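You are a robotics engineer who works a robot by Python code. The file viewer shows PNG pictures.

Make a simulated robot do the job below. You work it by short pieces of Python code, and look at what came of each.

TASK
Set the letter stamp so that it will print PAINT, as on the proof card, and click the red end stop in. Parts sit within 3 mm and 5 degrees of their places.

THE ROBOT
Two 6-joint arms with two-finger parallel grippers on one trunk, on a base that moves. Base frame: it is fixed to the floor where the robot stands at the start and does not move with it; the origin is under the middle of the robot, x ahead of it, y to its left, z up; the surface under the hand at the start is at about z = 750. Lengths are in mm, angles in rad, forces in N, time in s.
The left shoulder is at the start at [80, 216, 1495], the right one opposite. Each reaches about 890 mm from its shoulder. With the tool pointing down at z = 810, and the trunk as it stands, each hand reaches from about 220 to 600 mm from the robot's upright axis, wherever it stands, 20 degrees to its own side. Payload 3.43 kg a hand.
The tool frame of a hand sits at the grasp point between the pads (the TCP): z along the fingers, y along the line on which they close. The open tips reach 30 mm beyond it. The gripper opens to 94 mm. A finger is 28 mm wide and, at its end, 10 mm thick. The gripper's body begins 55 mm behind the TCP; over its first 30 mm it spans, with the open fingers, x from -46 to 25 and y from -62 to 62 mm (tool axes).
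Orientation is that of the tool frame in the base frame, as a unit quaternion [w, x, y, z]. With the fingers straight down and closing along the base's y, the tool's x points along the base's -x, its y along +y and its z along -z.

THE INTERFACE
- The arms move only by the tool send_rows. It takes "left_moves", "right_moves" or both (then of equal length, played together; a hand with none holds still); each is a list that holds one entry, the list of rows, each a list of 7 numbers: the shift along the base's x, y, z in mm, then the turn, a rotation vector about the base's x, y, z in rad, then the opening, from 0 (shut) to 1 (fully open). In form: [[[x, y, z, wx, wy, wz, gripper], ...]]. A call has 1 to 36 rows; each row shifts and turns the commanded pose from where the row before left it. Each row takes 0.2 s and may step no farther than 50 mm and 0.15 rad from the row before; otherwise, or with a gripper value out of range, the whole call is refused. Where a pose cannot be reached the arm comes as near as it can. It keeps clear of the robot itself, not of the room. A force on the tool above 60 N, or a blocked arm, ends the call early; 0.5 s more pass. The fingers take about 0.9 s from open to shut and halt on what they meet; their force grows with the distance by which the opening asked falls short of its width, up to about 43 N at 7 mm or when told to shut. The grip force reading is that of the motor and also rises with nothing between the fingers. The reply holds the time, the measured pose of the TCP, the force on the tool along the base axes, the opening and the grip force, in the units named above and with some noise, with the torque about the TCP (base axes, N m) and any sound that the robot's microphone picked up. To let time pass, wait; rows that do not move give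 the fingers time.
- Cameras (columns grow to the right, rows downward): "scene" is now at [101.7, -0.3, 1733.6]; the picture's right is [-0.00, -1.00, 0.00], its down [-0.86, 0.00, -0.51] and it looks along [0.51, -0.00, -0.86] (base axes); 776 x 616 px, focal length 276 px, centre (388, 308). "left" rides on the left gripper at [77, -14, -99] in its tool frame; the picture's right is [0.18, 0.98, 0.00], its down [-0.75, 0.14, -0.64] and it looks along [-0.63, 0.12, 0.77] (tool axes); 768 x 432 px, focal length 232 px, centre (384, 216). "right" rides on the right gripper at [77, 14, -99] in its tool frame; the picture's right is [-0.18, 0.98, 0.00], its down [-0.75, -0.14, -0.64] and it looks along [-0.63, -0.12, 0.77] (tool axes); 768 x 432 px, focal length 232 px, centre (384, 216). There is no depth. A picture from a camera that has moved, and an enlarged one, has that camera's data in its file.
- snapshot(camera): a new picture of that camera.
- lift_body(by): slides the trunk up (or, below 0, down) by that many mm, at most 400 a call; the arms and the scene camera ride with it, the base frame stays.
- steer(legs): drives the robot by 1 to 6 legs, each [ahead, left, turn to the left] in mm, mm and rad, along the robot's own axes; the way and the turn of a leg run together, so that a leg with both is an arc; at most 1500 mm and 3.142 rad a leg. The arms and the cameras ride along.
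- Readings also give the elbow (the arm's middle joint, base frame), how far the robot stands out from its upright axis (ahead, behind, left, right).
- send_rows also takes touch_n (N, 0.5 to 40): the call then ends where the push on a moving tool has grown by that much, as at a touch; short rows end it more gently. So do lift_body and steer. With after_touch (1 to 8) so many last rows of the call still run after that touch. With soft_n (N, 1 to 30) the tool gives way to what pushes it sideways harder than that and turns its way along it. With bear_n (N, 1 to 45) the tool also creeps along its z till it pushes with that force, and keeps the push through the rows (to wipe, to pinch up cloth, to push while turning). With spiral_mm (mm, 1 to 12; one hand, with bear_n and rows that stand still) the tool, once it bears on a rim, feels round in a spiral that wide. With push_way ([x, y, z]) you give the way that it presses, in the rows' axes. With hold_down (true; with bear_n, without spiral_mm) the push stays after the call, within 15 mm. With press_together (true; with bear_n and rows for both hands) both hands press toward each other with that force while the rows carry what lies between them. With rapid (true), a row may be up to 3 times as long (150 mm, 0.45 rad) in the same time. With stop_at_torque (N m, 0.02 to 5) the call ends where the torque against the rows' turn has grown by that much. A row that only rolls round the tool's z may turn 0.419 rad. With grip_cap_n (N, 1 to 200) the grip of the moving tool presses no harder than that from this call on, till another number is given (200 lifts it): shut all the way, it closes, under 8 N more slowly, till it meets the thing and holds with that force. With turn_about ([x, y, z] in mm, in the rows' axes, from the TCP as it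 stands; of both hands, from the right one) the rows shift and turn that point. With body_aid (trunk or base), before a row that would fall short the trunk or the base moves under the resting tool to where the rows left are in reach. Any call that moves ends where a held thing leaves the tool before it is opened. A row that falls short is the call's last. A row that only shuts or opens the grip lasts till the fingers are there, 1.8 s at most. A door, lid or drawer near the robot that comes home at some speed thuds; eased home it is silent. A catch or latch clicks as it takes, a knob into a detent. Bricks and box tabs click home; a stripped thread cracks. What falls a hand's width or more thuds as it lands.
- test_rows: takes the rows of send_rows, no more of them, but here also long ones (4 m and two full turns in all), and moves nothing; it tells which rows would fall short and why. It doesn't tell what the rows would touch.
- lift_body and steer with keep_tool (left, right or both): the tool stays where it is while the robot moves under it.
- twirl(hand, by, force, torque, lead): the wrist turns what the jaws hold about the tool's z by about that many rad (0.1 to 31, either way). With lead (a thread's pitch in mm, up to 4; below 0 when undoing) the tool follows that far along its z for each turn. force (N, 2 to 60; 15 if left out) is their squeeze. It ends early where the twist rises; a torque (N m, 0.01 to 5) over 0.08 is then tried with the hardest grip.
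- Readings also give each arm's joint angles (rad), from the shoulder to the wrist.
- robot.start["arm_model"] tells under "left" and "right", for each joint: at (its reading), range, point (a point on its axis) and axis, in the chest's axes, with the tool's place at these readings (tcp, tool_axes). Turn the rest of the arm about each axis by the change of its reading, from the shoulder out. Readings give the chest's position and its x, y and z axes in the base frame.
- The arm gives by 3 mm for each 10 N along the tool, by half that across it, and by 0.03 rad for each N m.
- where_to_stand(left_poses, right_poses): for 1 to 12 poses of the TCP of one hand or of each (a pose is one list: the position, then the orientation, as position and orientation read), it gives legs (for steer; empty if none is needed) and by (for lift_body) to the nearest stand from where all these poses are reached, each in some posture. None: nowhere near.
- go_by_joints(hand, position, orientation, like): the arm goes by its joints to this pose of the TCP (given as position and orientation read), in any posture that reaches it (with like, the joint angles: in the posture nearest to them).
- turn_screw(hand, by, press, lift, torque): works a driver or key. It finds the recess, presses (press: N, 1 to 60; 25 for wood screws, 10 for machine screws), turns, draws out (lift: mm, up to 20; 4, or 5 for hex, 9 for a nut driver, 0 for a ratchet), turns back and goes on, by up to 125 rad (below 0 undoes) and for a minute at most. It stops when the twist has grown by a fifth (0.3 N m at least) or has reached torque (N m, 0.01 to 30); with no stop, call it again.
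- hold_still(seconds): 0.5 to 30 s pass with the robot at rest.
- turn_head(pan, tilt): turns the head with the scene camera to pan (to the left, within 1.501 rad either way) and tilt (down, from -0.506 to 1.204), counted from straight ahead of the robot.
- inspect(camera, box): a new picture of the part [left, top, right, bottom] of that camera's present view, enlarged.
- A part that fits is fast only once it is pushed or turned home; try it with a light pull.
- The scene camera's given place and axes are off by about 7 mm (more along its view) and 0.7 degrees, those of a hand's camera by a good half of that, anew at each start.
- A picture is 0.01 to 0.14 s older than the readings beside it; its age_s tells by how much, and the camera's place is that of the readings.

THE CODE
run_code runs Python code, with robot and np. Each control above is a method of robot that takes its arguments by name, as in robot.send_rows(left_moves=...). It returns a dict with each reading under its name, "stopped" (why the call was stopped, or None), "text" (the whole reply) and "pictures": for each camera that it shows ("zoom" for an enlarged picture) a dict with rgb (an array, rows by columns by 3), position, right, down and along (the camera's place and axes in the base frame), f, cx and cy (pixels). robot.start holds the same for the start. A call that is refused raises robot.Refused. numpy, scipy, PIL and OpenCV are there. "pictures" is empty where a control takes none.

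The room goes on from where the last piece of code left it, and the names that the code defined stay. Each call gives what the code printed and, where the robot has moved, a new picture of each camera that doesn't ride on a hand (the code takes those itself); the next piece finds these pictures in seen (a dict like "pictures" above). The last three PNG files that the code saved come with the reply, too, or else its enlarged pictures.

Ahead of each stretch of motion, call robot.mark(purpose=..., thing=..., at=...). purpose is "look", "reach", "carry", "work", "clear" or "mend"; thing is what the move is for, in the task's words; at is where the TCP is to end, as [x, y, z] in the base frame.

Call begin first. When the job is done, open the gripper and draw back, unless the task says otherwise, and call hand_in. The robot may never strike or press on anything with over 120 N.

Request:
begin()

```text
The code runs in /workdir/runs/start0.
time: 0.0
left_position: [530.4, 229.8, 1020.6]
left_orientation: [0.0, -0.001, 1.0, 0.0]
left_contact_force: [1.2, -0.4, 0.0]
left_moment: [0.02, 0.01, 0.01]
left_grip_width: 94.1
left_finger_force: 0.0
left_joint angles: [0.033, 0.288, 0.0, 1.613, 0.0, -1.901, -0.033]
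left_elbow: [220.3, 219.8, 1159.6]
right_position: [627.6, -199.7, 1109.6]
right_orientation: [0.0, 0.0, 1.0, -0.001]
right_contact_force: [-0.2, -0.1, -0.1]
right_moment: [0.02, 0.03, 0.0]
right_grip_width: 94.0
right_finger_force: 0.2
right_joint angles: [-0.028, 0.621, 0.0, 1.363, 0.0, -1.984, 0.028]
right_elbow: [319.0, -207.0, 1221.2]
trunk travel left (down, up): [-826.0, 14.0]
robot x, y, heading: [3.6, -2.5, -0.001]
stands out: [673.0, 332.0, 305.0, 304.0]
chest position: [1.4, 0.3, 1493.9]
chest axes: [[1.0, 0.0, -0.0003], [0.0, 1.0, 0.0], [0.0003, 0.0, 1.0]]
head pan, tilt: [-0.003, 1.04]
at 0 s; pictures: scene
```

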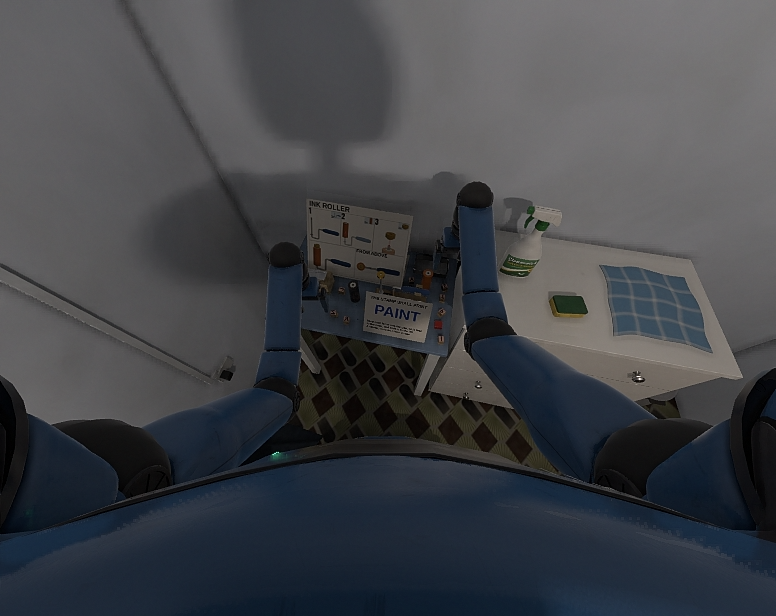

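```python
from PIL import Image
def save(p,name,scale=1):
    im=Image.fromarray(p['rgb'].astype('uint8'))
    if scale!=1: im=im.resize((int(im.width*scale),int(im.height*scale)),Image.LANCZOS)
    im.save(name)
r=robot.inspect(camera='scene',box=[290,190,470,370])
print(r['text'])
z=r['pictures']['zoom']; print({k:v for k,v in z.items() if k!='rgb'}, z['rgb'].shape)
save(z,'a.png')
r=robot.snapshot(camera='left'); pl=r['pictures']['left']; save(pl,'b.png',1.5)
r=robot.snapshot(camera='right'); pr=r['pictures']['right']; save(pr,'c.png',1.5)
```

```text
3.42 times; it has an f, cx and cy of its own
{'position': array([ 1.0170e+02, -3.0000e-01,  1.7336e+03]), 'right': array([-0.0034, -1.    ,  0.    ]), 'down': array([-0.8624,  0.0029, -0.5061]), 'along': array([ 0.5061, -0.0017, -0.8624]), 'f': 946.1, 'cx': 415.4, 'cy': 403.8, 'age_s': 0.091} (616, 776, 3)
at 0 s; pictures: a.png, b.png, c.png
```

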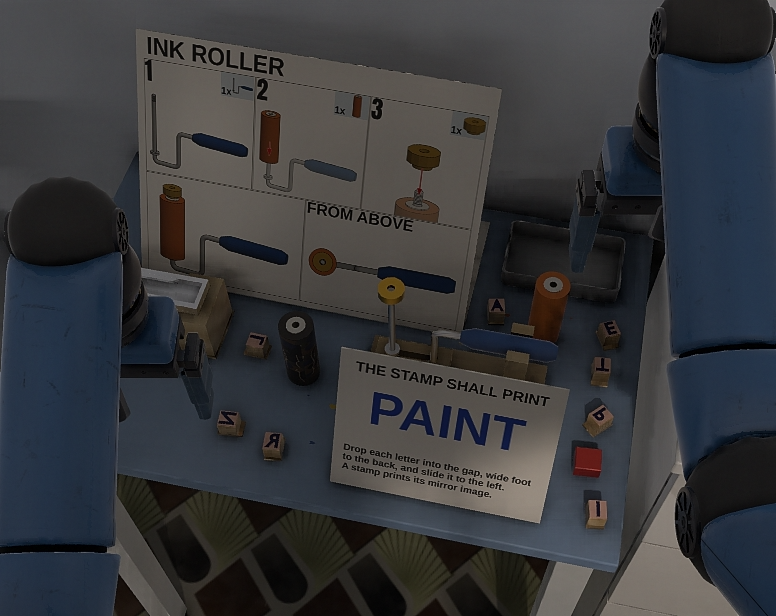

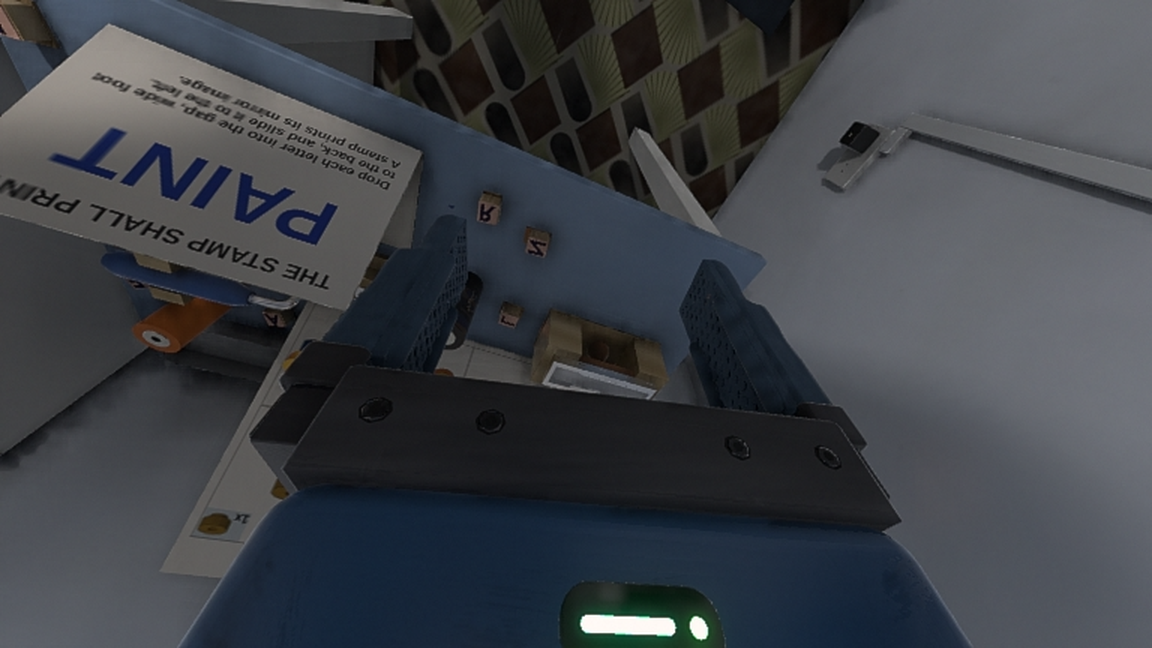

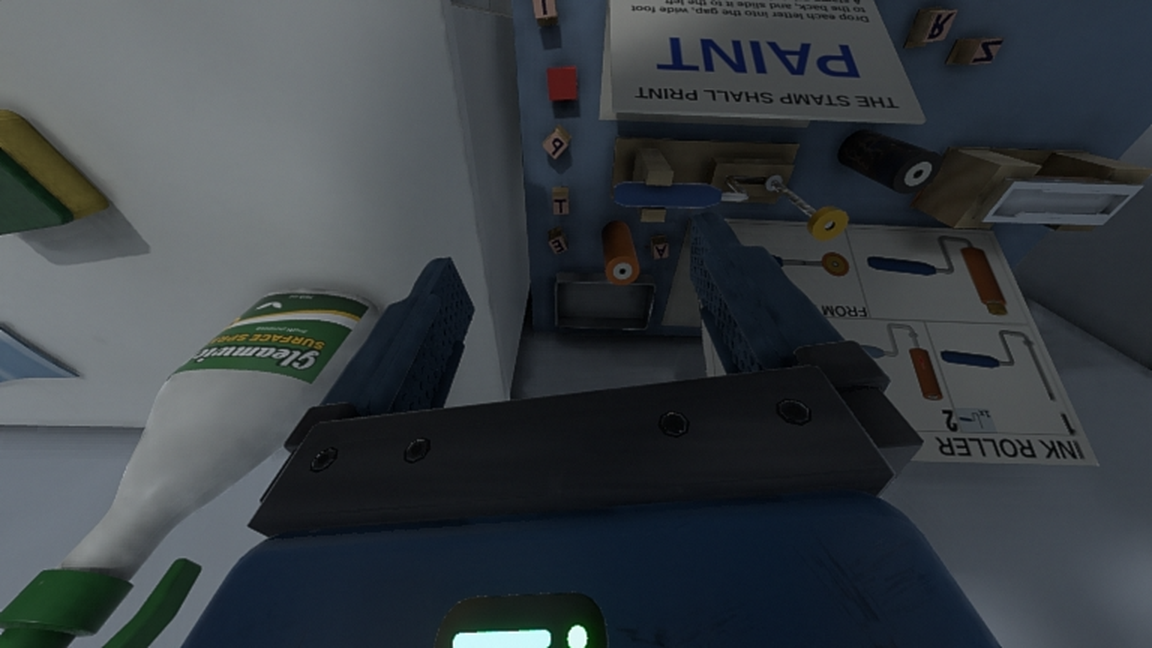

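```python
def zoom(cam,box,name,gain=1.0,scale=1):
    r=robot.inspect(camera=cam,box=box); z=r['pictures']['zoom']
    a=np.clip((z['rgb']/255.)**0.75*255*gain,0,255).astype('uint8')
    im=Image.fromarray(a)
    if scale!=1: im=im.resize((int(im.width*scale),int(im.height*scale)),Image.LANCZOS)
    im.save(name)
    return z
z1=zoom('scene',[290,255,390,335],'a.png',1.3)
z2=zoom('right',[590,70,768,170],'b.png',1.3)
z3=zoom('left',[310,180,480,276],'c.png',1.3)
```

```text
at 0 s; pictures: a.png, b.png, c.png
```

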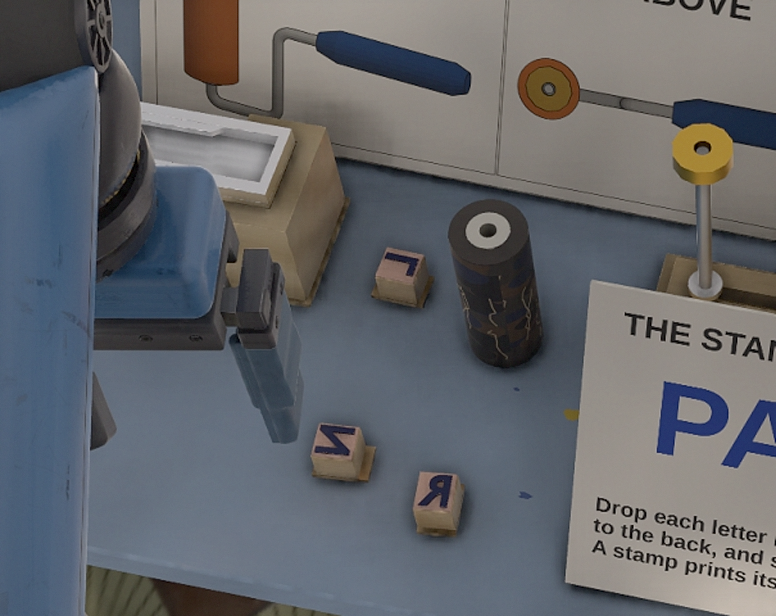

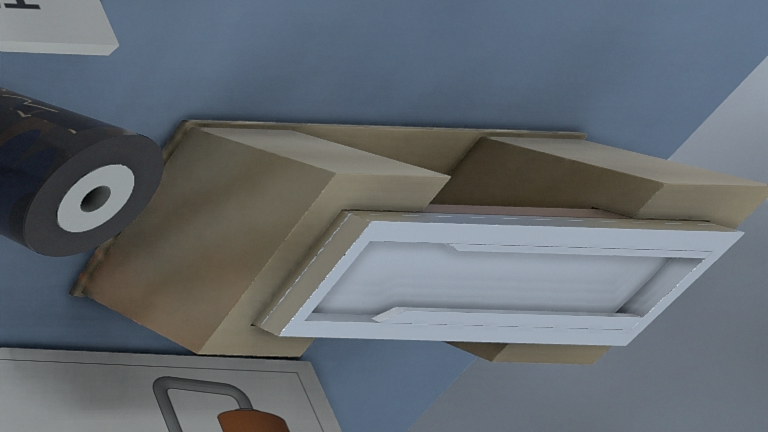

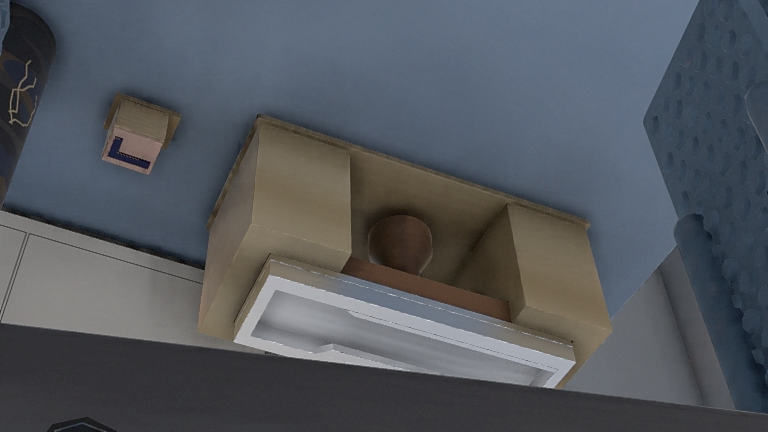

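```python
z1=zoom('scene',[400,270,470,350],'a.png',1.3,1.5)
z2=zoom('right',[330,70,460,190],'b.png',1.3,1.5)
z3=zoom('right',[310,0,440,110],'c.png',1.3,1.5)
```

```text
at 0 s; pictures: a.png, b.png, c.png
```

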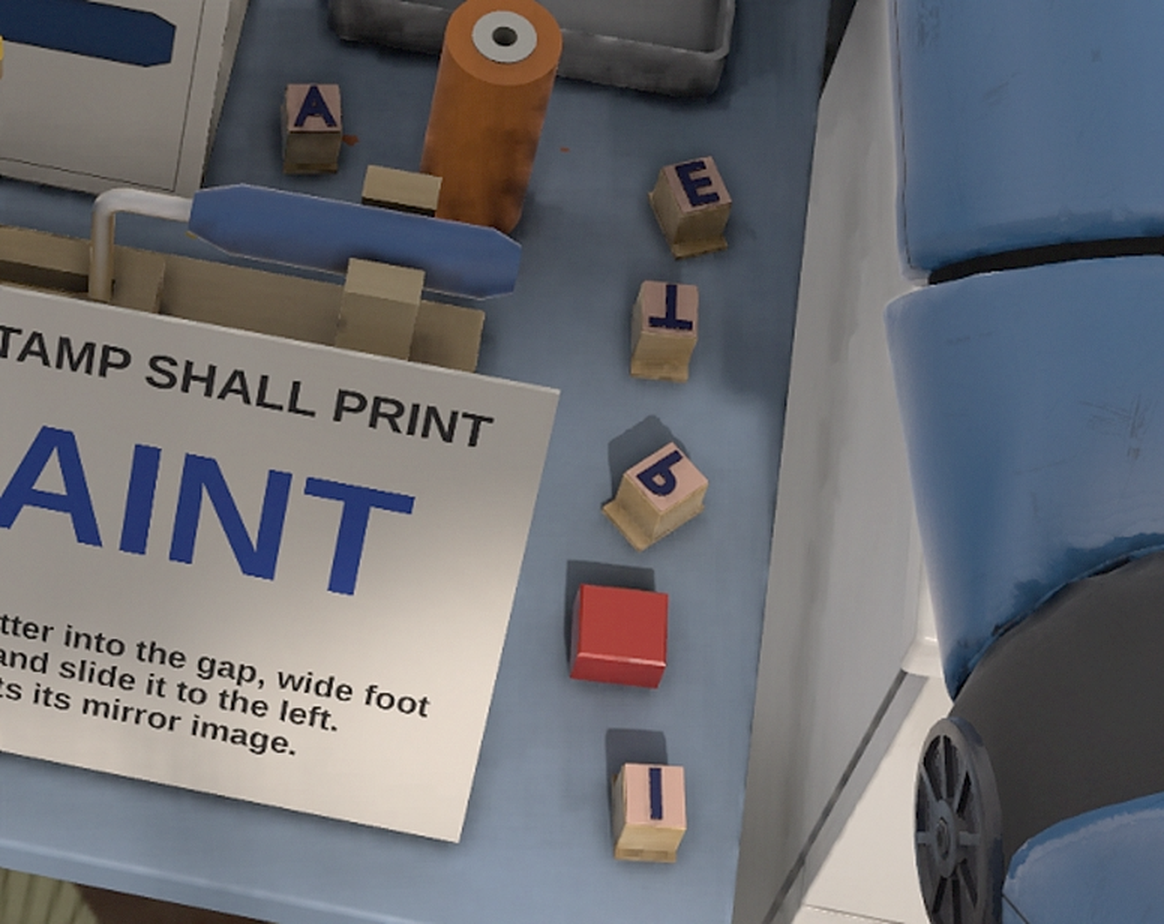

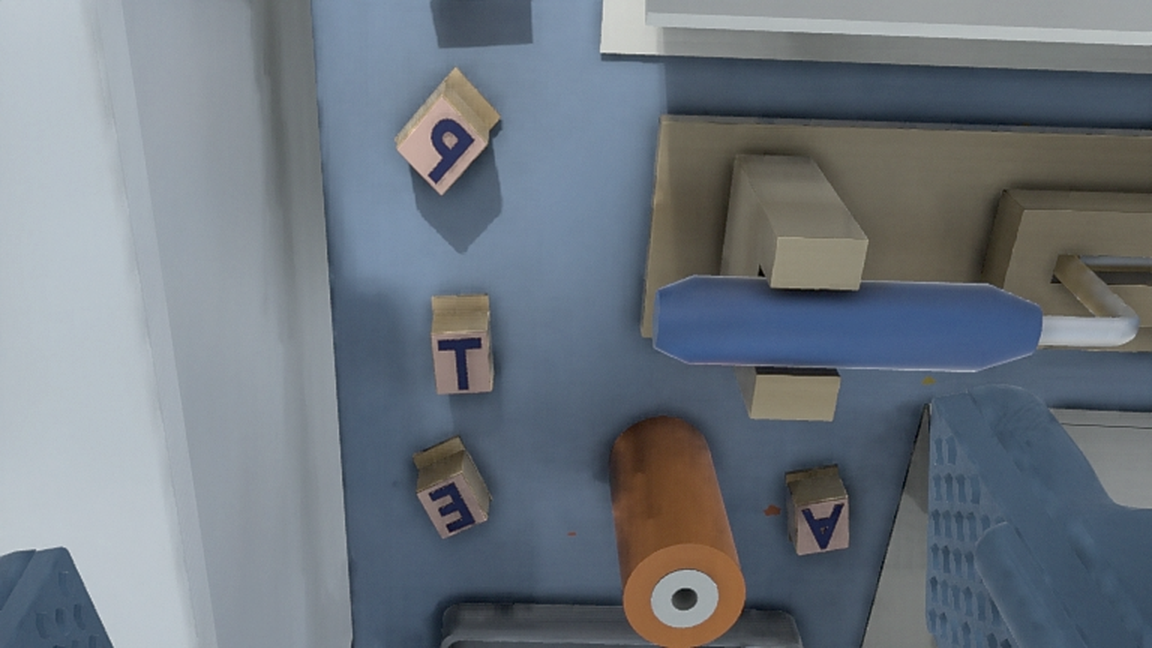

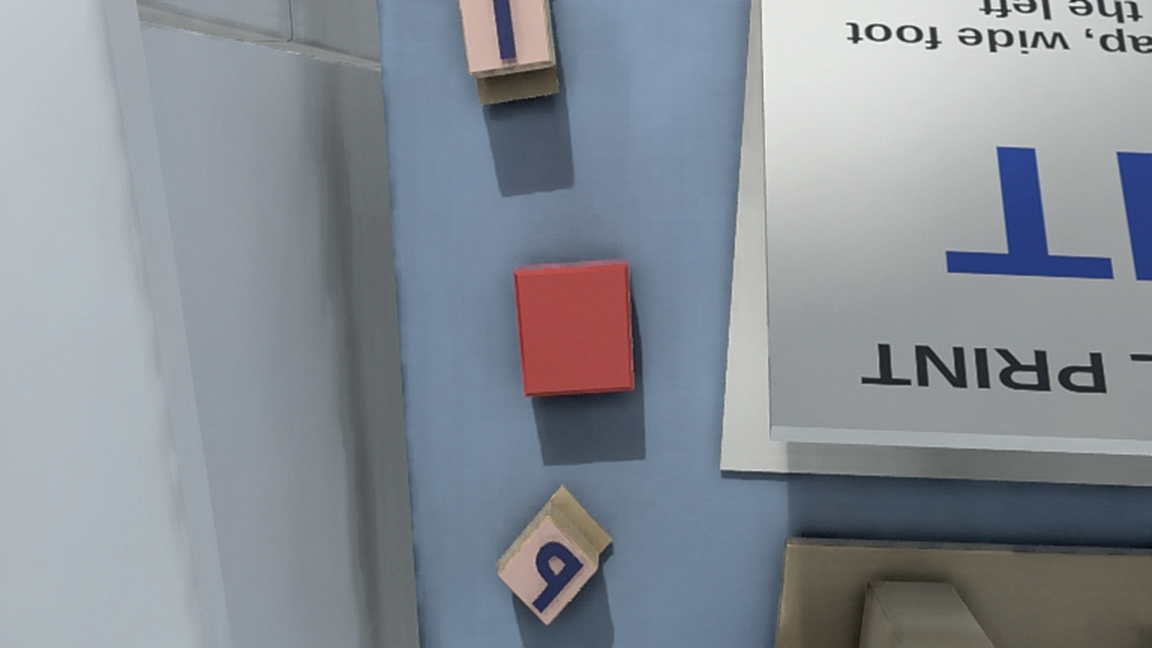

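```python
from PIL import ImageDraw
def ray(p,u,v):
    d=np.array(p['along'])+np.array(p['right'])*(u-p['cx'])/p['f']+np.array(p['down'])*(v-p['cy'])/p['f']
    return np.array(p['position'],float),d/np.linalg.norm(d)
def onz(p,u,v,z):
    o,d=ray(p,u,v); return o+d*(z-o[2])/d[2]
def proj(p,X):
    d=np.array(X,float)-np.array(p['position']); a=d@np.array(p['along'])
    return np.array([p['cx']+p['f']*(d@np.array(p['right']))/a, p['cy']+p['f']*(d@np.array(p['down']))/a]).T
def tri(obs):
    A=np.zeros((3,3));b=np.zeros(3);rs=[]
    for p,u,v in obs:
        o,d=ray(p,u,v);M=np.eye(3)-np.outer(d,d);A+=M;b+=M@o;rs.append((o,M))
    X=np.linalg.solve(A,b)
    return X,[round(float(np.linalg.norm(M@(X-o))),1) for o,M in rs]
np.set_printoptions(precision=2,suppress=True,linewidth=160)
S_st=zoom('scene',[296,262,356,310],'a.png',1.2,1.5)
R_st=zoom('right',[640,100,768,172],'b.png',1.2,1.5)
L_st=zoom('left',[345,212,455,274],'c.png',1.3,1.5)
for z in (S_st,R_st,L_st): print({k:v for k,v in z.items() if k!='rgb'}, z['rgb'].shape)
print(robot.start['arm_model'])
print(robot.start.keys())
```

```text
{'position': array([ 101.7,   -0.3, 1733.6]), 'right': array([-0., -1.,  0.]), 'down': array([-0.86,  0.  , -0.51]), 'along': array([ 0.51, -0.  , -0.86]), 'f': 3548.0, 'cx': 1183.7, 'cy': 590.3, 'age_s': 0.091} (616, 776, 3)
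{'position': array([ 550. , -187.1, 1209.7]), 'right': array([ 0.18,  0.98, -0.  ]), 'down': array([ 0.75, -0.14,  0.64]), 'along': array([ 0.63, -0.12, -0.77]), 'f': 1392.7, 'cx': -1536.0, 'cy': 696.0, 'age_s': 0.077} (432, 768, 3)
{'position': array([ 454. ,  217.1, 1120. ]), 'right': array([-0.19,  0.98, -0.  ]), 'down': array([0.75, 0.14, 0.64]), 'along': array([ 0.63,  0.12, -0.77]), 'f': 1617.4, 'cx': 272.5, 'cy': 27.9, 'age_s': 0.08} (432, 768, 3)
{'left': {'at': [0.03299, 0.28868, 0.0, 1.61199, 0.0, -1.90049, -0.03299], 'range': [[-1.8675, 1.8675], [-1.15192, 2.16421], [0.0, 0.0], [0.03491, 2.56563], [-2.86234, 2.86234], [-2.00713, 2.00713], [-3.00197, 3.00197]], 'point': [[79.6, 215.6, 102.1], [79.6, 215.6, 0.2], [110.6, 216.6, -104.0], [218.3, 220.2, -336.6], [326.3, 223.8, -338.7], [530.5, 230.5, -268.7], [530.5, 230.5, -338.7]], 'axis': [[-0.0003, 0.0, 1.0], [0.033, -0.9995, 0.0], [0.0, 0.0, 0.0], [0.033, -0.9995, 0.0], [-0.9455, -0.0312, -0.3241], [0.033, -0.9995, 0.0], [-0.0003, -0.0001, 1.0]], 'slides': [False, False, False, False, False, False, False], 'tcp': [530.6, 230.5, -473.7], 'tool_axes': [[-1.0, 0.0, -0.0003], [0.0, 1.0, 0.0001], [0.0003, 0.0001, -1.0]]}, 'right': {'at': [-0.02723, 0.62099, 0.0, 1.36363, 0.0, -1.98461, 0.02723], 'range': [[-1.8675, 1.8675], [-1.15192, 2.16421], [0.0, 0.0], [0.03491, 2.56563], [-2.86234, 2.86234], [-2.00713, 2.00713], [-3.00197, 3.00197]], 'point': [[79.6, -215.6, 102.1], [79.6, -215.6, 0.2], [142.8, -213.9, -88.2], [320.5, -209.1, -273.0], [428.4, -206.1, -266.0], [626.0, -200.7, -179.1], [626.0, -200.7, -249.1]], 'axis': [[0.0003, 0.0, -1.0], [0.0273, -0.9996, 0.0], [0.0, 0.0, 0.0], [0.0273, -0.9996, 0.0], [0.9151, 0.025, 0.4024], [0.0272, -0.9996, 0.0001], [0.0002, -0.0001, -1.0]], 'slides': [False, False, False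, False, False, False, False], 'tcp': [626.1, -200.7, -384.1], 'tool_axes': [[-1.0, 0.0, -0.0002], [0.0, 1.0, -0.0001], [0.0002, -0.0001, -1.0]]}}
dict_keys(['stopped', 'text', 'time', 'left_position', 'left_orientation', 'left_contact_force', 'left_moment', 'left_grip_width', 'left_finger_force', 'left_joint angles', 'left_elbow', 'right_position', 'right_orientation', 'right_contact_force', 'right_moment', 'right_grip_width', 'right_finger_force', 'right_joint angles', 'right_elbow', 'trunk travel left (down, up)', 'robot x, y, heading', 'stands out', 'chest position', 'chest axes', 'head pan, tilt', 'pictures', 'arm_model'])
at 0 s; pictures: a.png, b.png, c.png
```

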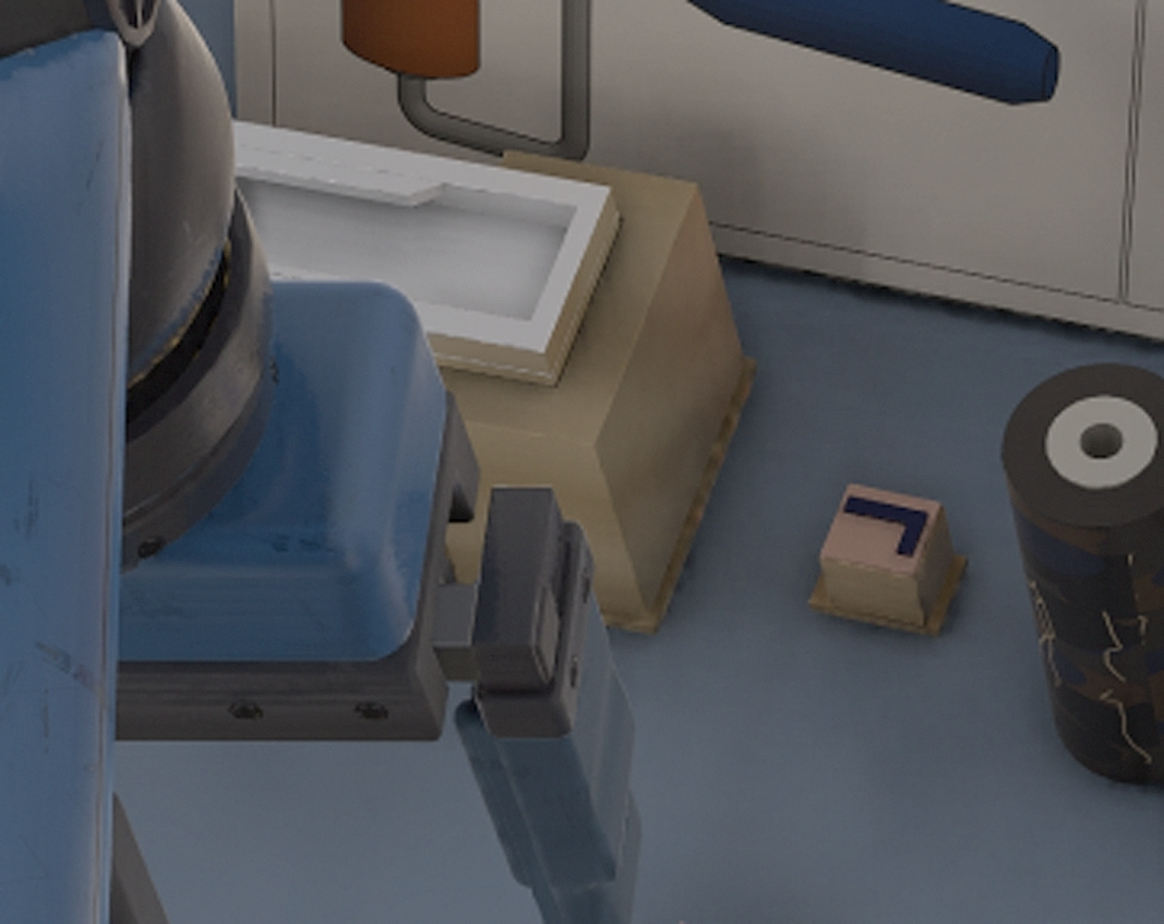

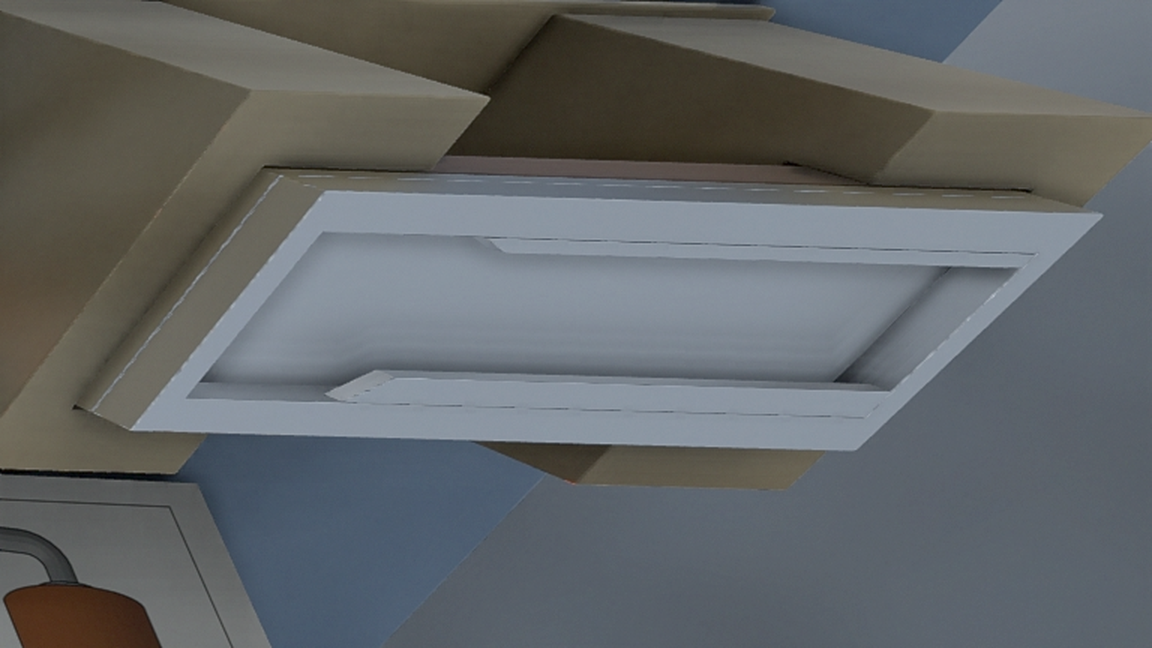

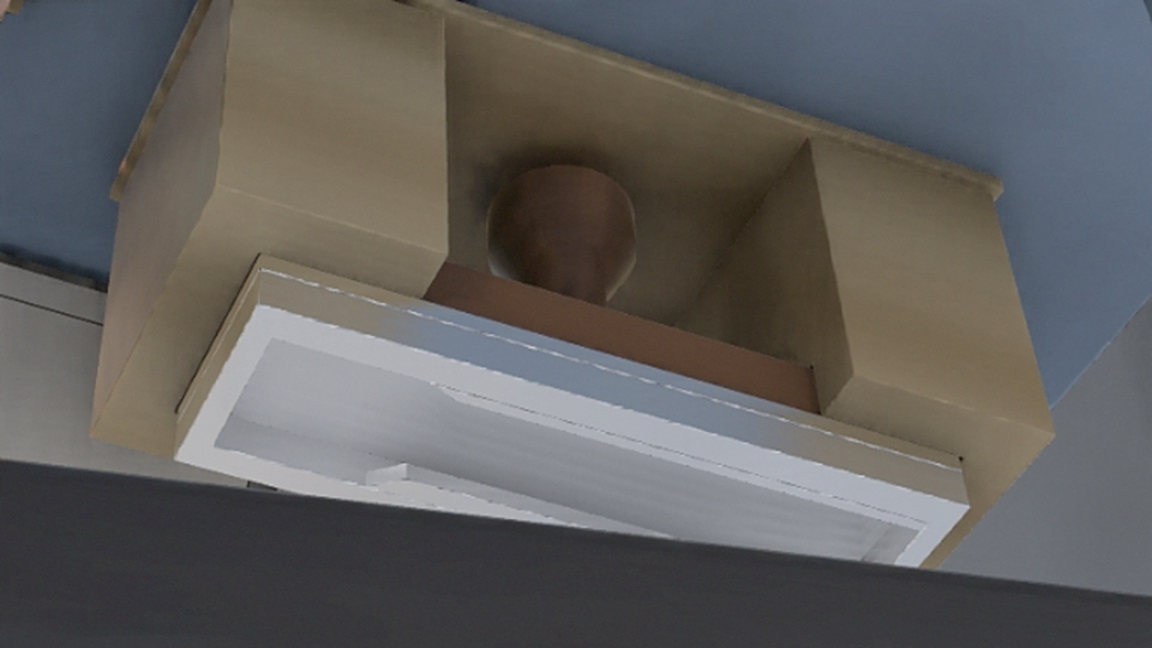

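```python
def T(*obs,s=1.5):
    return tri([(p,u/s,v/s) for p,u,v in obs])
print('FR',T((S_st,546,351),(R_st,325,191),(L_st,257,305)), T((R_st,325,191),(L_st,257,305)))
print('BR',T((S_st,611,187),(R_st,132,429),(L_st,175,459)), T((R_st,132,429),(L_st,175,459)))
print('FL',T((R_st,1102,213),(L_st,969,506)))
print('iFR',T((S_st,533,320),(R_st,323,232),(L_st,273,337)),T((R_st,323,232),(L_st,273,337)))
print('iBR',T((S_st,577,208),(R_st,187,398),(L_st,215,447)),T((R_st,187,398),(L_st,215,447)))
print('iFL',T((R_st,1036,254),(L_st,928,525)))
print('lipB',T((S_st,412,196),(R_st,394,377),(L_st,407,478)))
print('cradle FR top',T((S_st,594,445),(R_st,250,91),(L_st,217,186)))
print('cradle BR top',T((S_st,697,184),(L_st,91,437)))
S_n=zoom('scene',[325,272,385,320],'a.png',1.2,1.5)
R_n=zoom('right',[580,0,708,72],'b.png',1.2,1.5)
L_n=zoom('left',[280,115,408,187],'c.png',1.3,1.5)
```

```text
FR (array([758.05, 250.3 , 829.34]), [5.5, 2.7, 3.4]) (array([755.11, 247.04, 829.91]), [0.1, 0.1])
BR (array([801.67, 241.59, 828.7 ]), [5.4, 2.5, 3.4]) (array([798.41, 238.32, 829.41]), [0.1, 0.1])
FL (array([784.66, 385.29, 829.34]), [0.4, 0.4])
iFR (array([766.07, 254.21, 829.14]), [5.4, 2.5, 3.5]) (array([763.  , 251.05, 829.7 ]), [0.1, 0.1])
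iBR (array([796.48, 248.28, 828.8 ]), [5.1, 2.4, 3.3]) (array([793.41, 244.99, 829.61]), [0.1, 0.1])
iFL (array([790.83, 379.31, 829.71]), [0.3, 0.3])
lipB (array([799.55, 284.32, 828.35]), [5.1, 2.5, 3.3])
cradle FR top (array([742.45, 240.54, 817.53]), [5.7, 2.8, 3.4])
cradle BR top (array([809.66, 226.01, 821.06]), [4.3, 4.3])
at 0 s; pictures: a.png, b.png, c.png
```

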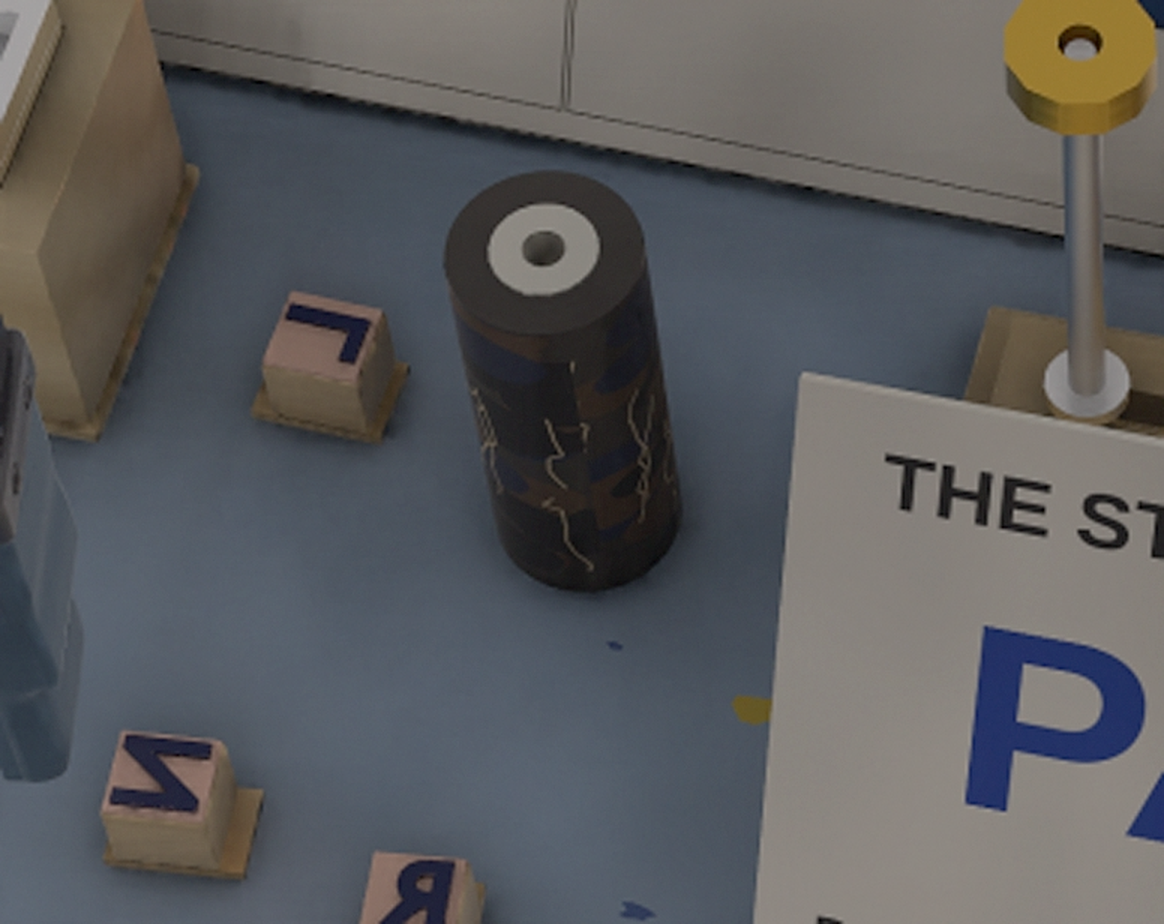

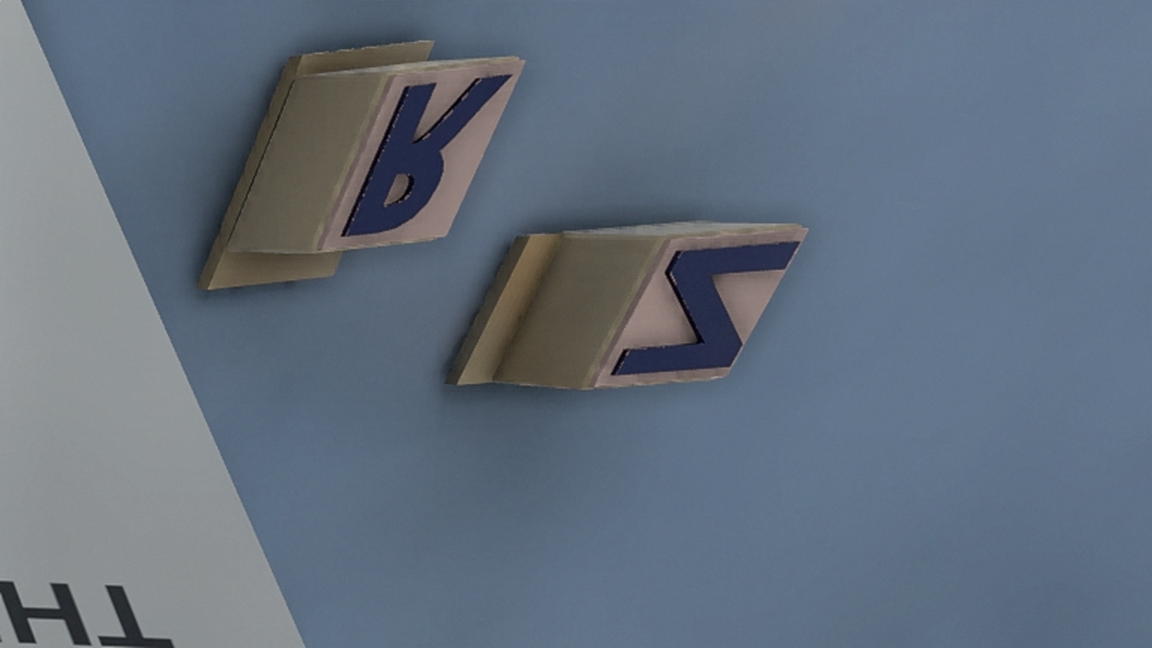

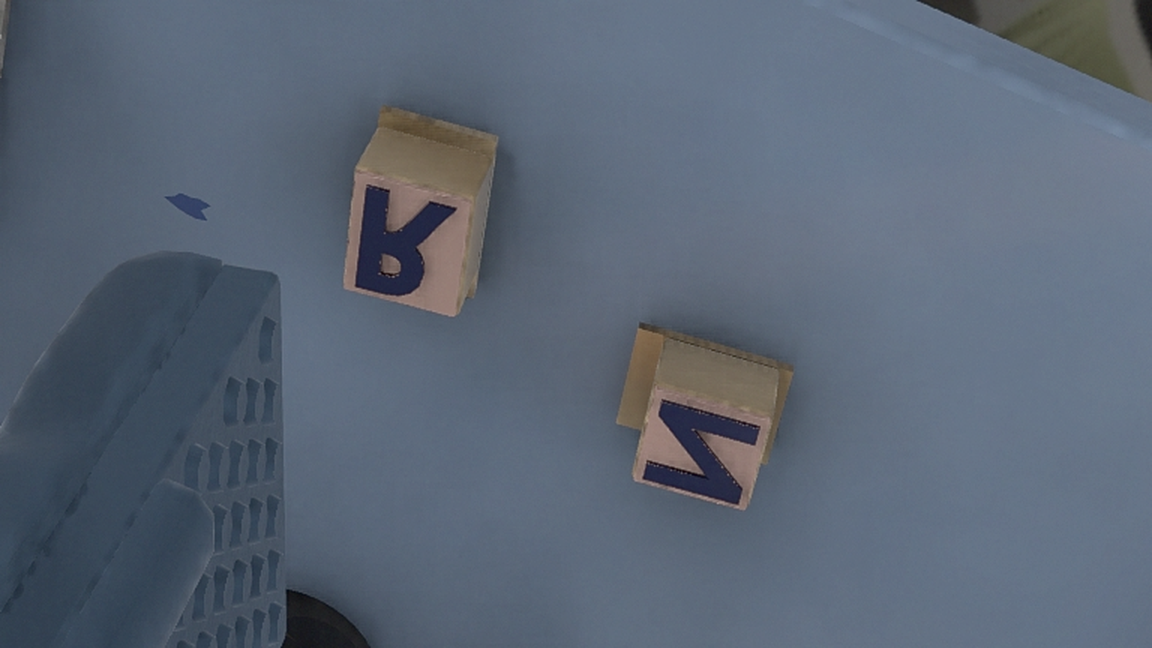

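```python
# N top corners (R_n, L_n)
Nc=[T((R_n,671,239),(L_n,655,389)),T((R_n,808,228),(L_n,772,419)),T((R_n,727,376),(L_n,746,510)),T((R_n,594,388),(L_n,634,480))]
for c in Nc: print('Ntop',c)
print('foot',T((R_n,527,235),(L_n,639,329)),T((R_n,456,385),(L_n,616,424)), T((R_n,517,236),(L_n,641,322)))
Rc=[T((R_n,393,74),(L_n,356,172)),T((R_n,525,60),(L_n,472,202)),T((R_n,445,236),(L_n,456,316)),T((R_n,322,251),(L_n,344,287))]
for c in Rc: print('Rtop',c)
r=robot.snapshot(camera='scene'); S0=r['pictures']['scene']
Sa=zoom('scene',[290,190,470,370],'a.png',1.3,1.5)
Ra=zoom('right',[330,0,768,330],'b.png',1.2,1.5)
Sb=zoom('scene',[260,290,560,500],'c.png',1.5,1.5)
```

```text
Ntop (array([628.31, 198.38, 774.25]), [0.4, 0.4])
Ntop (array([630.76, 219.77, 773.61]), [0.2, 0.2])
Ntop (array([649.79, 217.52, 773.94]), [0.2, 0.2])
Ntop (array([647.45, 196.45, 774.02]), [0.2, 0.2])
foot (array([627.28, 193.03, 753.07]), [0.7, 0.7]) (array([647.35, 190.64, 753.54]), [0.5, 0.5]) (array([627.24, 193.19, 750.74]), [0.4, 0.4])
Rtop (array([598.45, 145.34, 773.92]), [0.7, 0.7])
Rtop (array([600.22, 164.63, 773.87]), [0.5, 0.5])
Rtop (array([621.31, 162.79, 773.67]), [0.4, 0.4])
Rtop (array([619.52, 143.66, 774.14]), [0.3, 0.3])
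at 0 s; pictures: a.png, b.png, c.png
```

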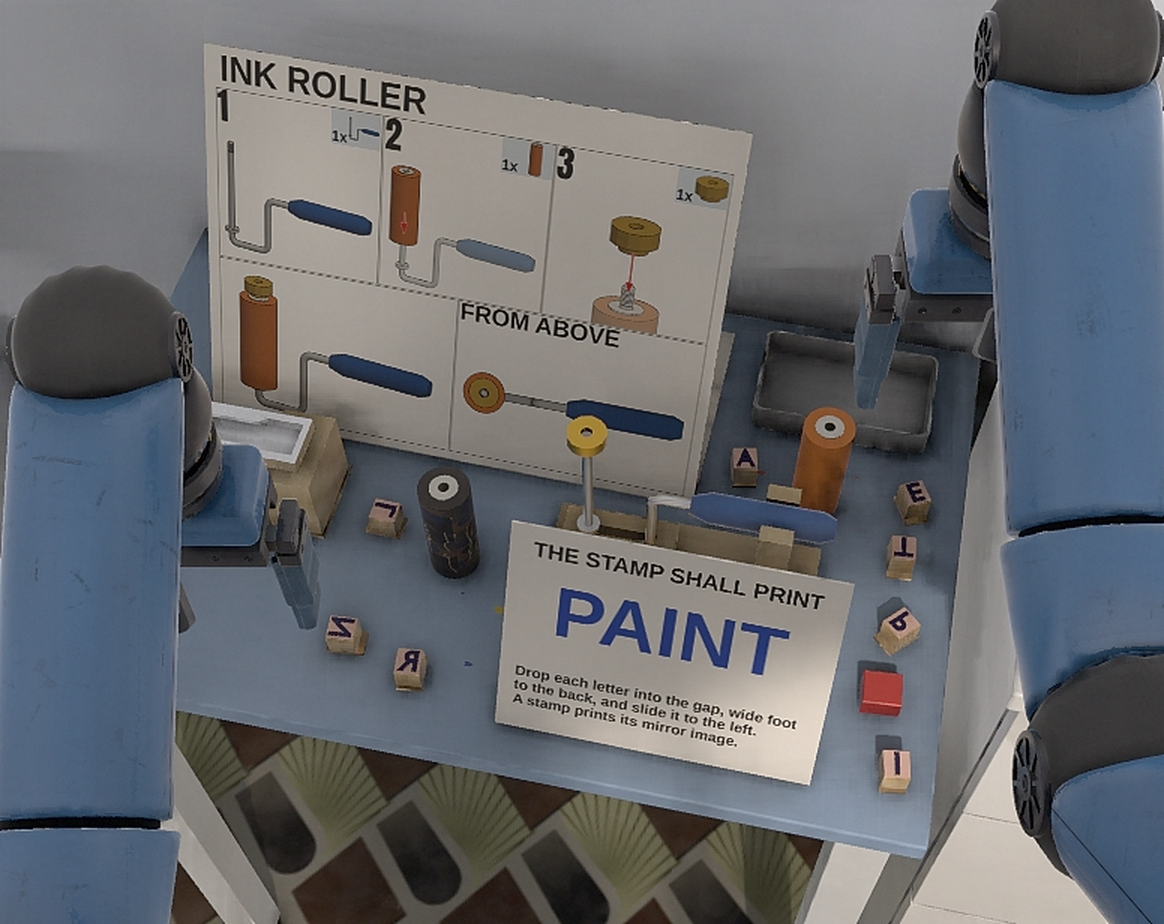

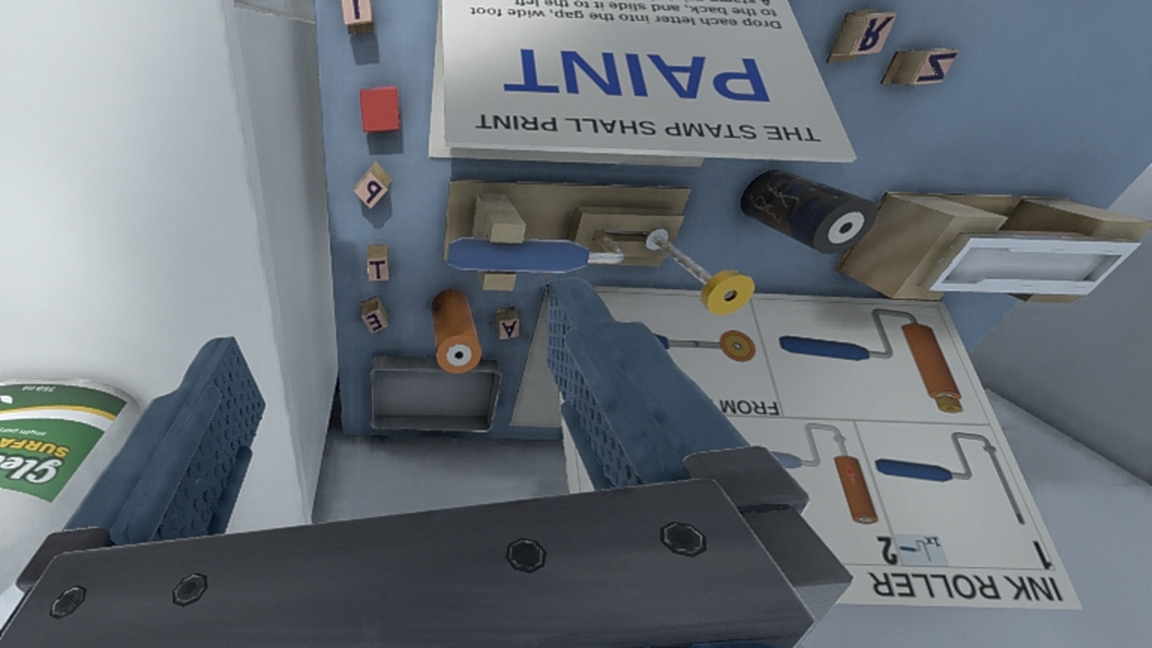

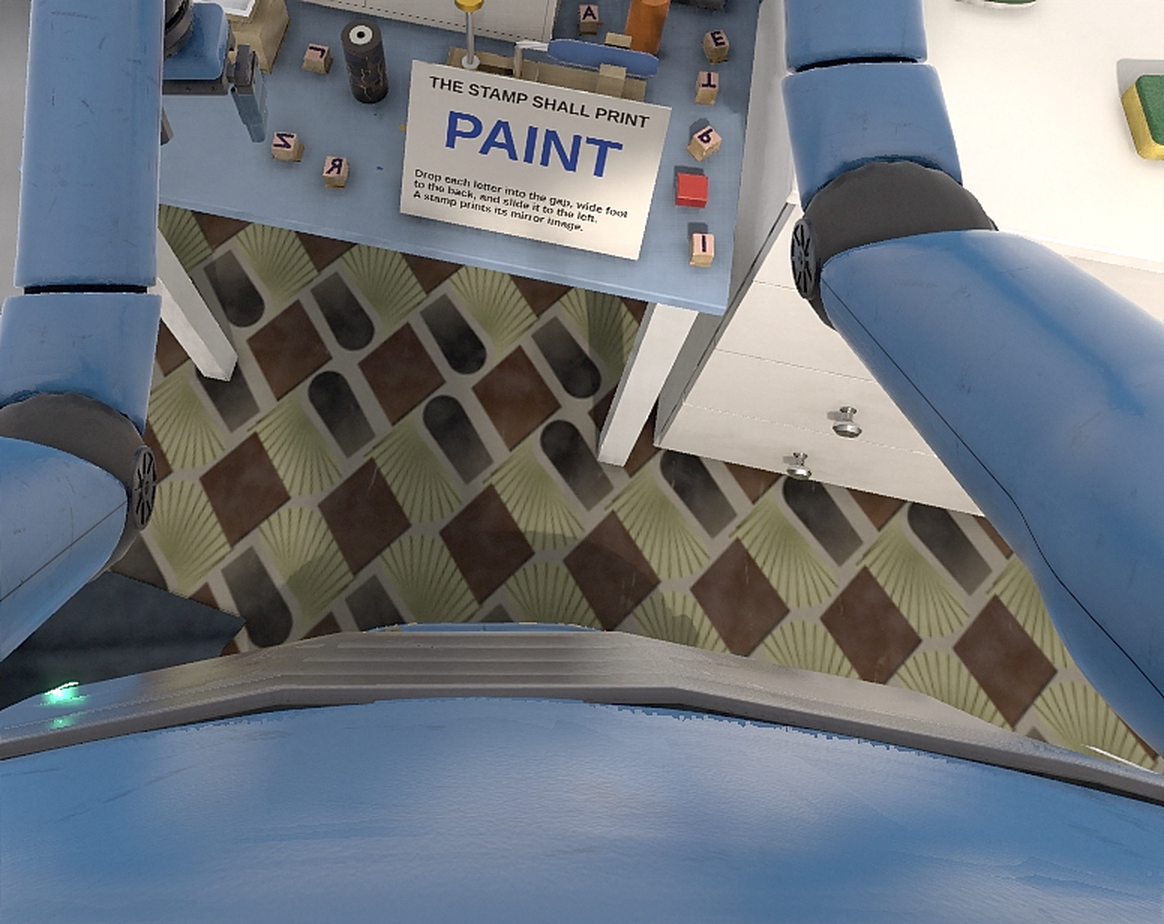

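```python
from scipy.spatial.transform import Rotation as Rot
from scipy.optimize import least_squares
cor=[(S_st,546,351,[755.11,247.04,829.91]),(S_st,611,187,[798.41,238.32,829.41]),(S_st,533,320,[763,251.05,829.7]),
(S_n,101,811,[630.76,219.77,773.8]),(S_n,122,729,[649.79,217.52,773.9]),(S_n,224,738,[647.45,196.45,774]),(S_n,207,822,[628.31,198.38,774]),(S_n,374,852,[621.31,162.79,773.8]),(S_n,467,857,[619.52,143.66,774])]
# right side: from right camera on z=774
for (us,vs,ur,vr) in [(641,281,493,392),(699,283,437,394),(287,84,849,549),(340,85,796,555),(675,443,442,194),(708,481,396,146)]:
    X=onz(z2,ur/1.5,vr/1.5,774); print(X); cor.append((z1,us,vs,X))
def fixcam(p,x):
    R=Rot.from_rotvec(x[:3]); q=dict(p)
    for k in('right','down','along'): q[k]=R.apply(p[k])
    q['position']=np.array(p['position'])+x[3:6]; return q
def res(x):
    out=[]
    for p,u,v,X in cor:
        q=fixcam(p,x); out+=list((proj(q,X)-np.array([u,v])/1.5)/p['f']*1100)
    return np.r_[out,x[3:]/7,x[:3]/0.012]
sol=least_squares(res,np.zeros(6)); xs=sol.x; print(xs[:3]*57.3,xs[3:],sol.fun)
Sa2=fixcam(Sa,xs);Sb2=fixcam(Sb,xs);S02=fixcam(S0,xs)
for n,a,b in [('card TL',(512,521),(857,158)),('card TR',(854,583),(446,146)),('nut top',(586,432),(729,295)),('black top',(443,487),(847,227)),('orange top',(829,426),(458,355)),('poster TL',(204,44),(1083,608)),('handle end',(837,526),(449,255)),('handle start',(692,505),(590,257)),('clip',(767,485),(514,290))]:
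    print(n,T((Sa2,*a),(Ra,*b)))
for n,a in [('card BL',(496,722)),('card BR',(811,784)),('table FR',(925,847)),('table F',(178,703)),('poster BR',(694,497)),('poster B',(345,438)),('table BR',(978,352)),('table BL',(207,229))]:
    print(n,onz(Sa2,a[0]/1.5,a[1]/1.5,750))
for n,a in [('leg R',(612,463)),('leg L',(222,379)),('cab',(660,446)),('cab2',(980,515)),('dark',(245,622))]:
    print(n,onz(Sb2,a[0]/1.5,a[1]/1.5,0))
print('table FL',onz(pl,764/1.5,256/1.5,750))
for zz in (850,900,950,1000): print(zz,onz(Sb2,790/1.5,200/1.5,zz),onz(Ra,236/1.5,5/1.5,zz),onz(Ra,312/1.5,520/1.5,zz),onz(S02,740,376,zz),onz(S02,690,260,zz))
for zz in (1000,1050,1100): print('poster TR',onz(Sa2,752/1.5,134/1.5,zz))
```

```text
[ 725.12 -228.66  774.  ]
[ 722.15 -248.56  774.  ]
[ 812.8  -104.26  774.  ]
[ 811.66 -124.74  774.  ]
[ 657.08 -231.94  774.  ]
[ 640.51 -243.14  774.  ]
[-0.43  0.12 -0.09] [-6.06 -0.28  3.9 ] [-0.34  0.28 -0.54  0.4  -0.7   0.5   0.45 -0.31  0.23  0.09 -0.15  0.18 -0.28 -0.55  0.38 -0.53  0.25 -0.09  0.65 -0.71 -0.04  0.98  0.15 -0.53  0.79 -0.02
 -1.11 -0.36  0.33  0.74 -0.87 -0.04  0.56 -0.63  0.17 -0.13]
card TL (array([651.25,  68.53, 903.93]), [0.4, 0.4])
card TR (array([ 600.5 , -168.25,  903.86]), [0.1, 0.1])
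nut top (array([727.66,  17.  , 905.6 ]), [0.8, 0.8])
black top (array([717.89, 126.48, 850.37]), [0.4, 0.4])
orange top (array([ 778.89, -173.01,  846.02]), [1.0, 1.0])
poster TL (array([1012.52,  309.3 , 1016.35]), [0.5, 0.5])
handle end (array([ 684.19, -171.12,  848.12]), [0.3, 0.3])
handle start (array([705.56, -62.07, 846.83]), [1.1, 1.1])
clip (array([ 724.52, -120.88,  844.4 ]), [0.0, 0.0])
card BL [568.99  87.34 750.  ]
card BR [ 517.18 -151.33  750.  ]
table FR [ 467.13 -231.56  750.  ]
table F [585.53 333.59 750.  ]
poster BR [778.66 -71.22 750.  ]
poster B [840.37 228.64 750.  ]
table BR [ 937.31 -332.31  750.  ]
table BL [1087.46  382.82  750.  ]
leg R [ 488.99 -198.5     0.  ]
leg L [626.09 435.39   0.  ]
cab [ 515.31 -276.86    0.  ]
cab2 [ 408.25 -765.49    0.  ]
dark [261.64 356.38   0.  ]
table FL [612.8  474.22 750.  ]
850 [ 533.24 -280.06  850.  ] [ 516.42 -276.75  850.  ] [ 980.17 -377.06  850.  ] [  354.96 -1164.07   850.  ] [  845.83 -1273.84   850.  ]
900 [ 508.58 -264.32  900.  ] [ 521.08 -264.29  900.  ] [ 920.37 -350.65  900.  ] [  340.35 -1098.52   900.  ] [  803.57 -1202.1    900.  ]
950 [ 483.93 -248.57  950.  ] [ 525.75 -251.82  950.  ] [ 860.58 -324.25  950.  ] [  325.74 -1032.97   950.  ] [  761.3  -1130.37   950.  ]
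1000 [ 459.28 -232.83 1000.  ] [ 530.42 -239.36 1000.  ] [ 800.78 -297.84 1000.  ] [ 311.13 -967.42 1000.  ] [  719.04 -1058.64  1000.  ]
poster TR [ 934.76 -106.62 1000.  ]
poster TR [ 877.87  -99.43 1050.  ]
poster TR [ 820.98  -92.24 1100.  ]
at 0 s; pictures: none, as the robot has not moved
```

```python
th=np.radians(-12.05)
U=np.array([np.cos(th),np.sin(th),0]);V=np.array([-np.sin(th),np.cos(th),0]);Z=np.array([0,0,1.])
def uv(X): return np.array([X@U,X@V,X[2]])
def W(u,v,z): return u*U+v*V+z*Z
def Rtool(yaw,tilt=0):
    # yaw: direction of the tool's +x (camera side) in the base frame; tilt about tool y
    x=np.array([np.cos(yaw),np.sin(yaw),0]);z=-Z;y=np.cross(z,x)
    return Rot.from_matrix(np.c_[x,y,z])*Rot.from_rotvec([0,tilt,0])
def quat(R):
    q=R.as_quat(); return [float(q[3]),float(q[0]),float(q[1]),float(q[2])]
def pose(X,R): return [float(a) for a in X]+quat(R)
yL=th+np.pi/2; yR=th-np.pi/2
poses=[pose([713,-237,790],Rtool(yL)),pose([801,-114,790],Rtool(yL)),pose([530,-215,790],Rtool(yL)),pose([639,208,790],Rtool(np.pi)),pose([803,367,862],Rtool(yR)),pose([781,262,880],Rtool(yL))]
print(robot.where_to_stand(left_poses=poses)['text'])
for zz in (100,200,300,400,600,800,1000): print(zz,onz(Sb2,500/1.5,623/1.5,zz),onz(Sb2,380/1.5,627/1.5,zz),onz(Sb2,600/1.5,630/1.5,zz))
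print(onz(pl,778/1.5,33/1.5,0))
Rz1=zoom('right',[310,0,438,72],'a.png',1.1,1.5)
Sz1=zoom('scene',[408,305,466,351],'b.png',1.1,1.5)
a=np.clip((S0['rgb']/255.)**0.6*255*1.2,0,255).astype('uint8'); Image.fromarray(a).resize((1552,1232),Image.LANCZOS).save('c.png')
```

```text
legs: [[150.0, -75.0, 0.0], [0.0, 0.0, -0.524]]
by: -200.0
100 [249.33 -18.36 100.  ] [244.97 148.15 100.  ] [ 239.9  -157.04  100.  ]
200 [239.94 -17.27 200.  ] [235.86 139.06 200.  ] [ 231.09 -147.49  200.  ]
300 [230.56 -16.19 300.  ] [226.74 129.98 300.  ] [ 222.28 -137.93  300.  ]
400 [221.17 -15.1  400.  ] [217.62 120.9  400.  ] [ 213.47 -128.38  400.  ]
600 [202.4  -12.93 600.  ] [199.38 102.73 600.  ] [ 195.85 -109.27  600.  ]
800 [183.63 -10.76 800.  ] [181.14  84.57 800.  ] [178.23 -90.16 800.  ]
1000 [ 164.86   -8.58 1000.  ] [ 162.9    66.41 1000.  ] [ 160.61  -71.05 1000.  ]
[362.27 705.12   0.  ]
at 0 s; pictures: scene, a.png, b.png, c.png
```

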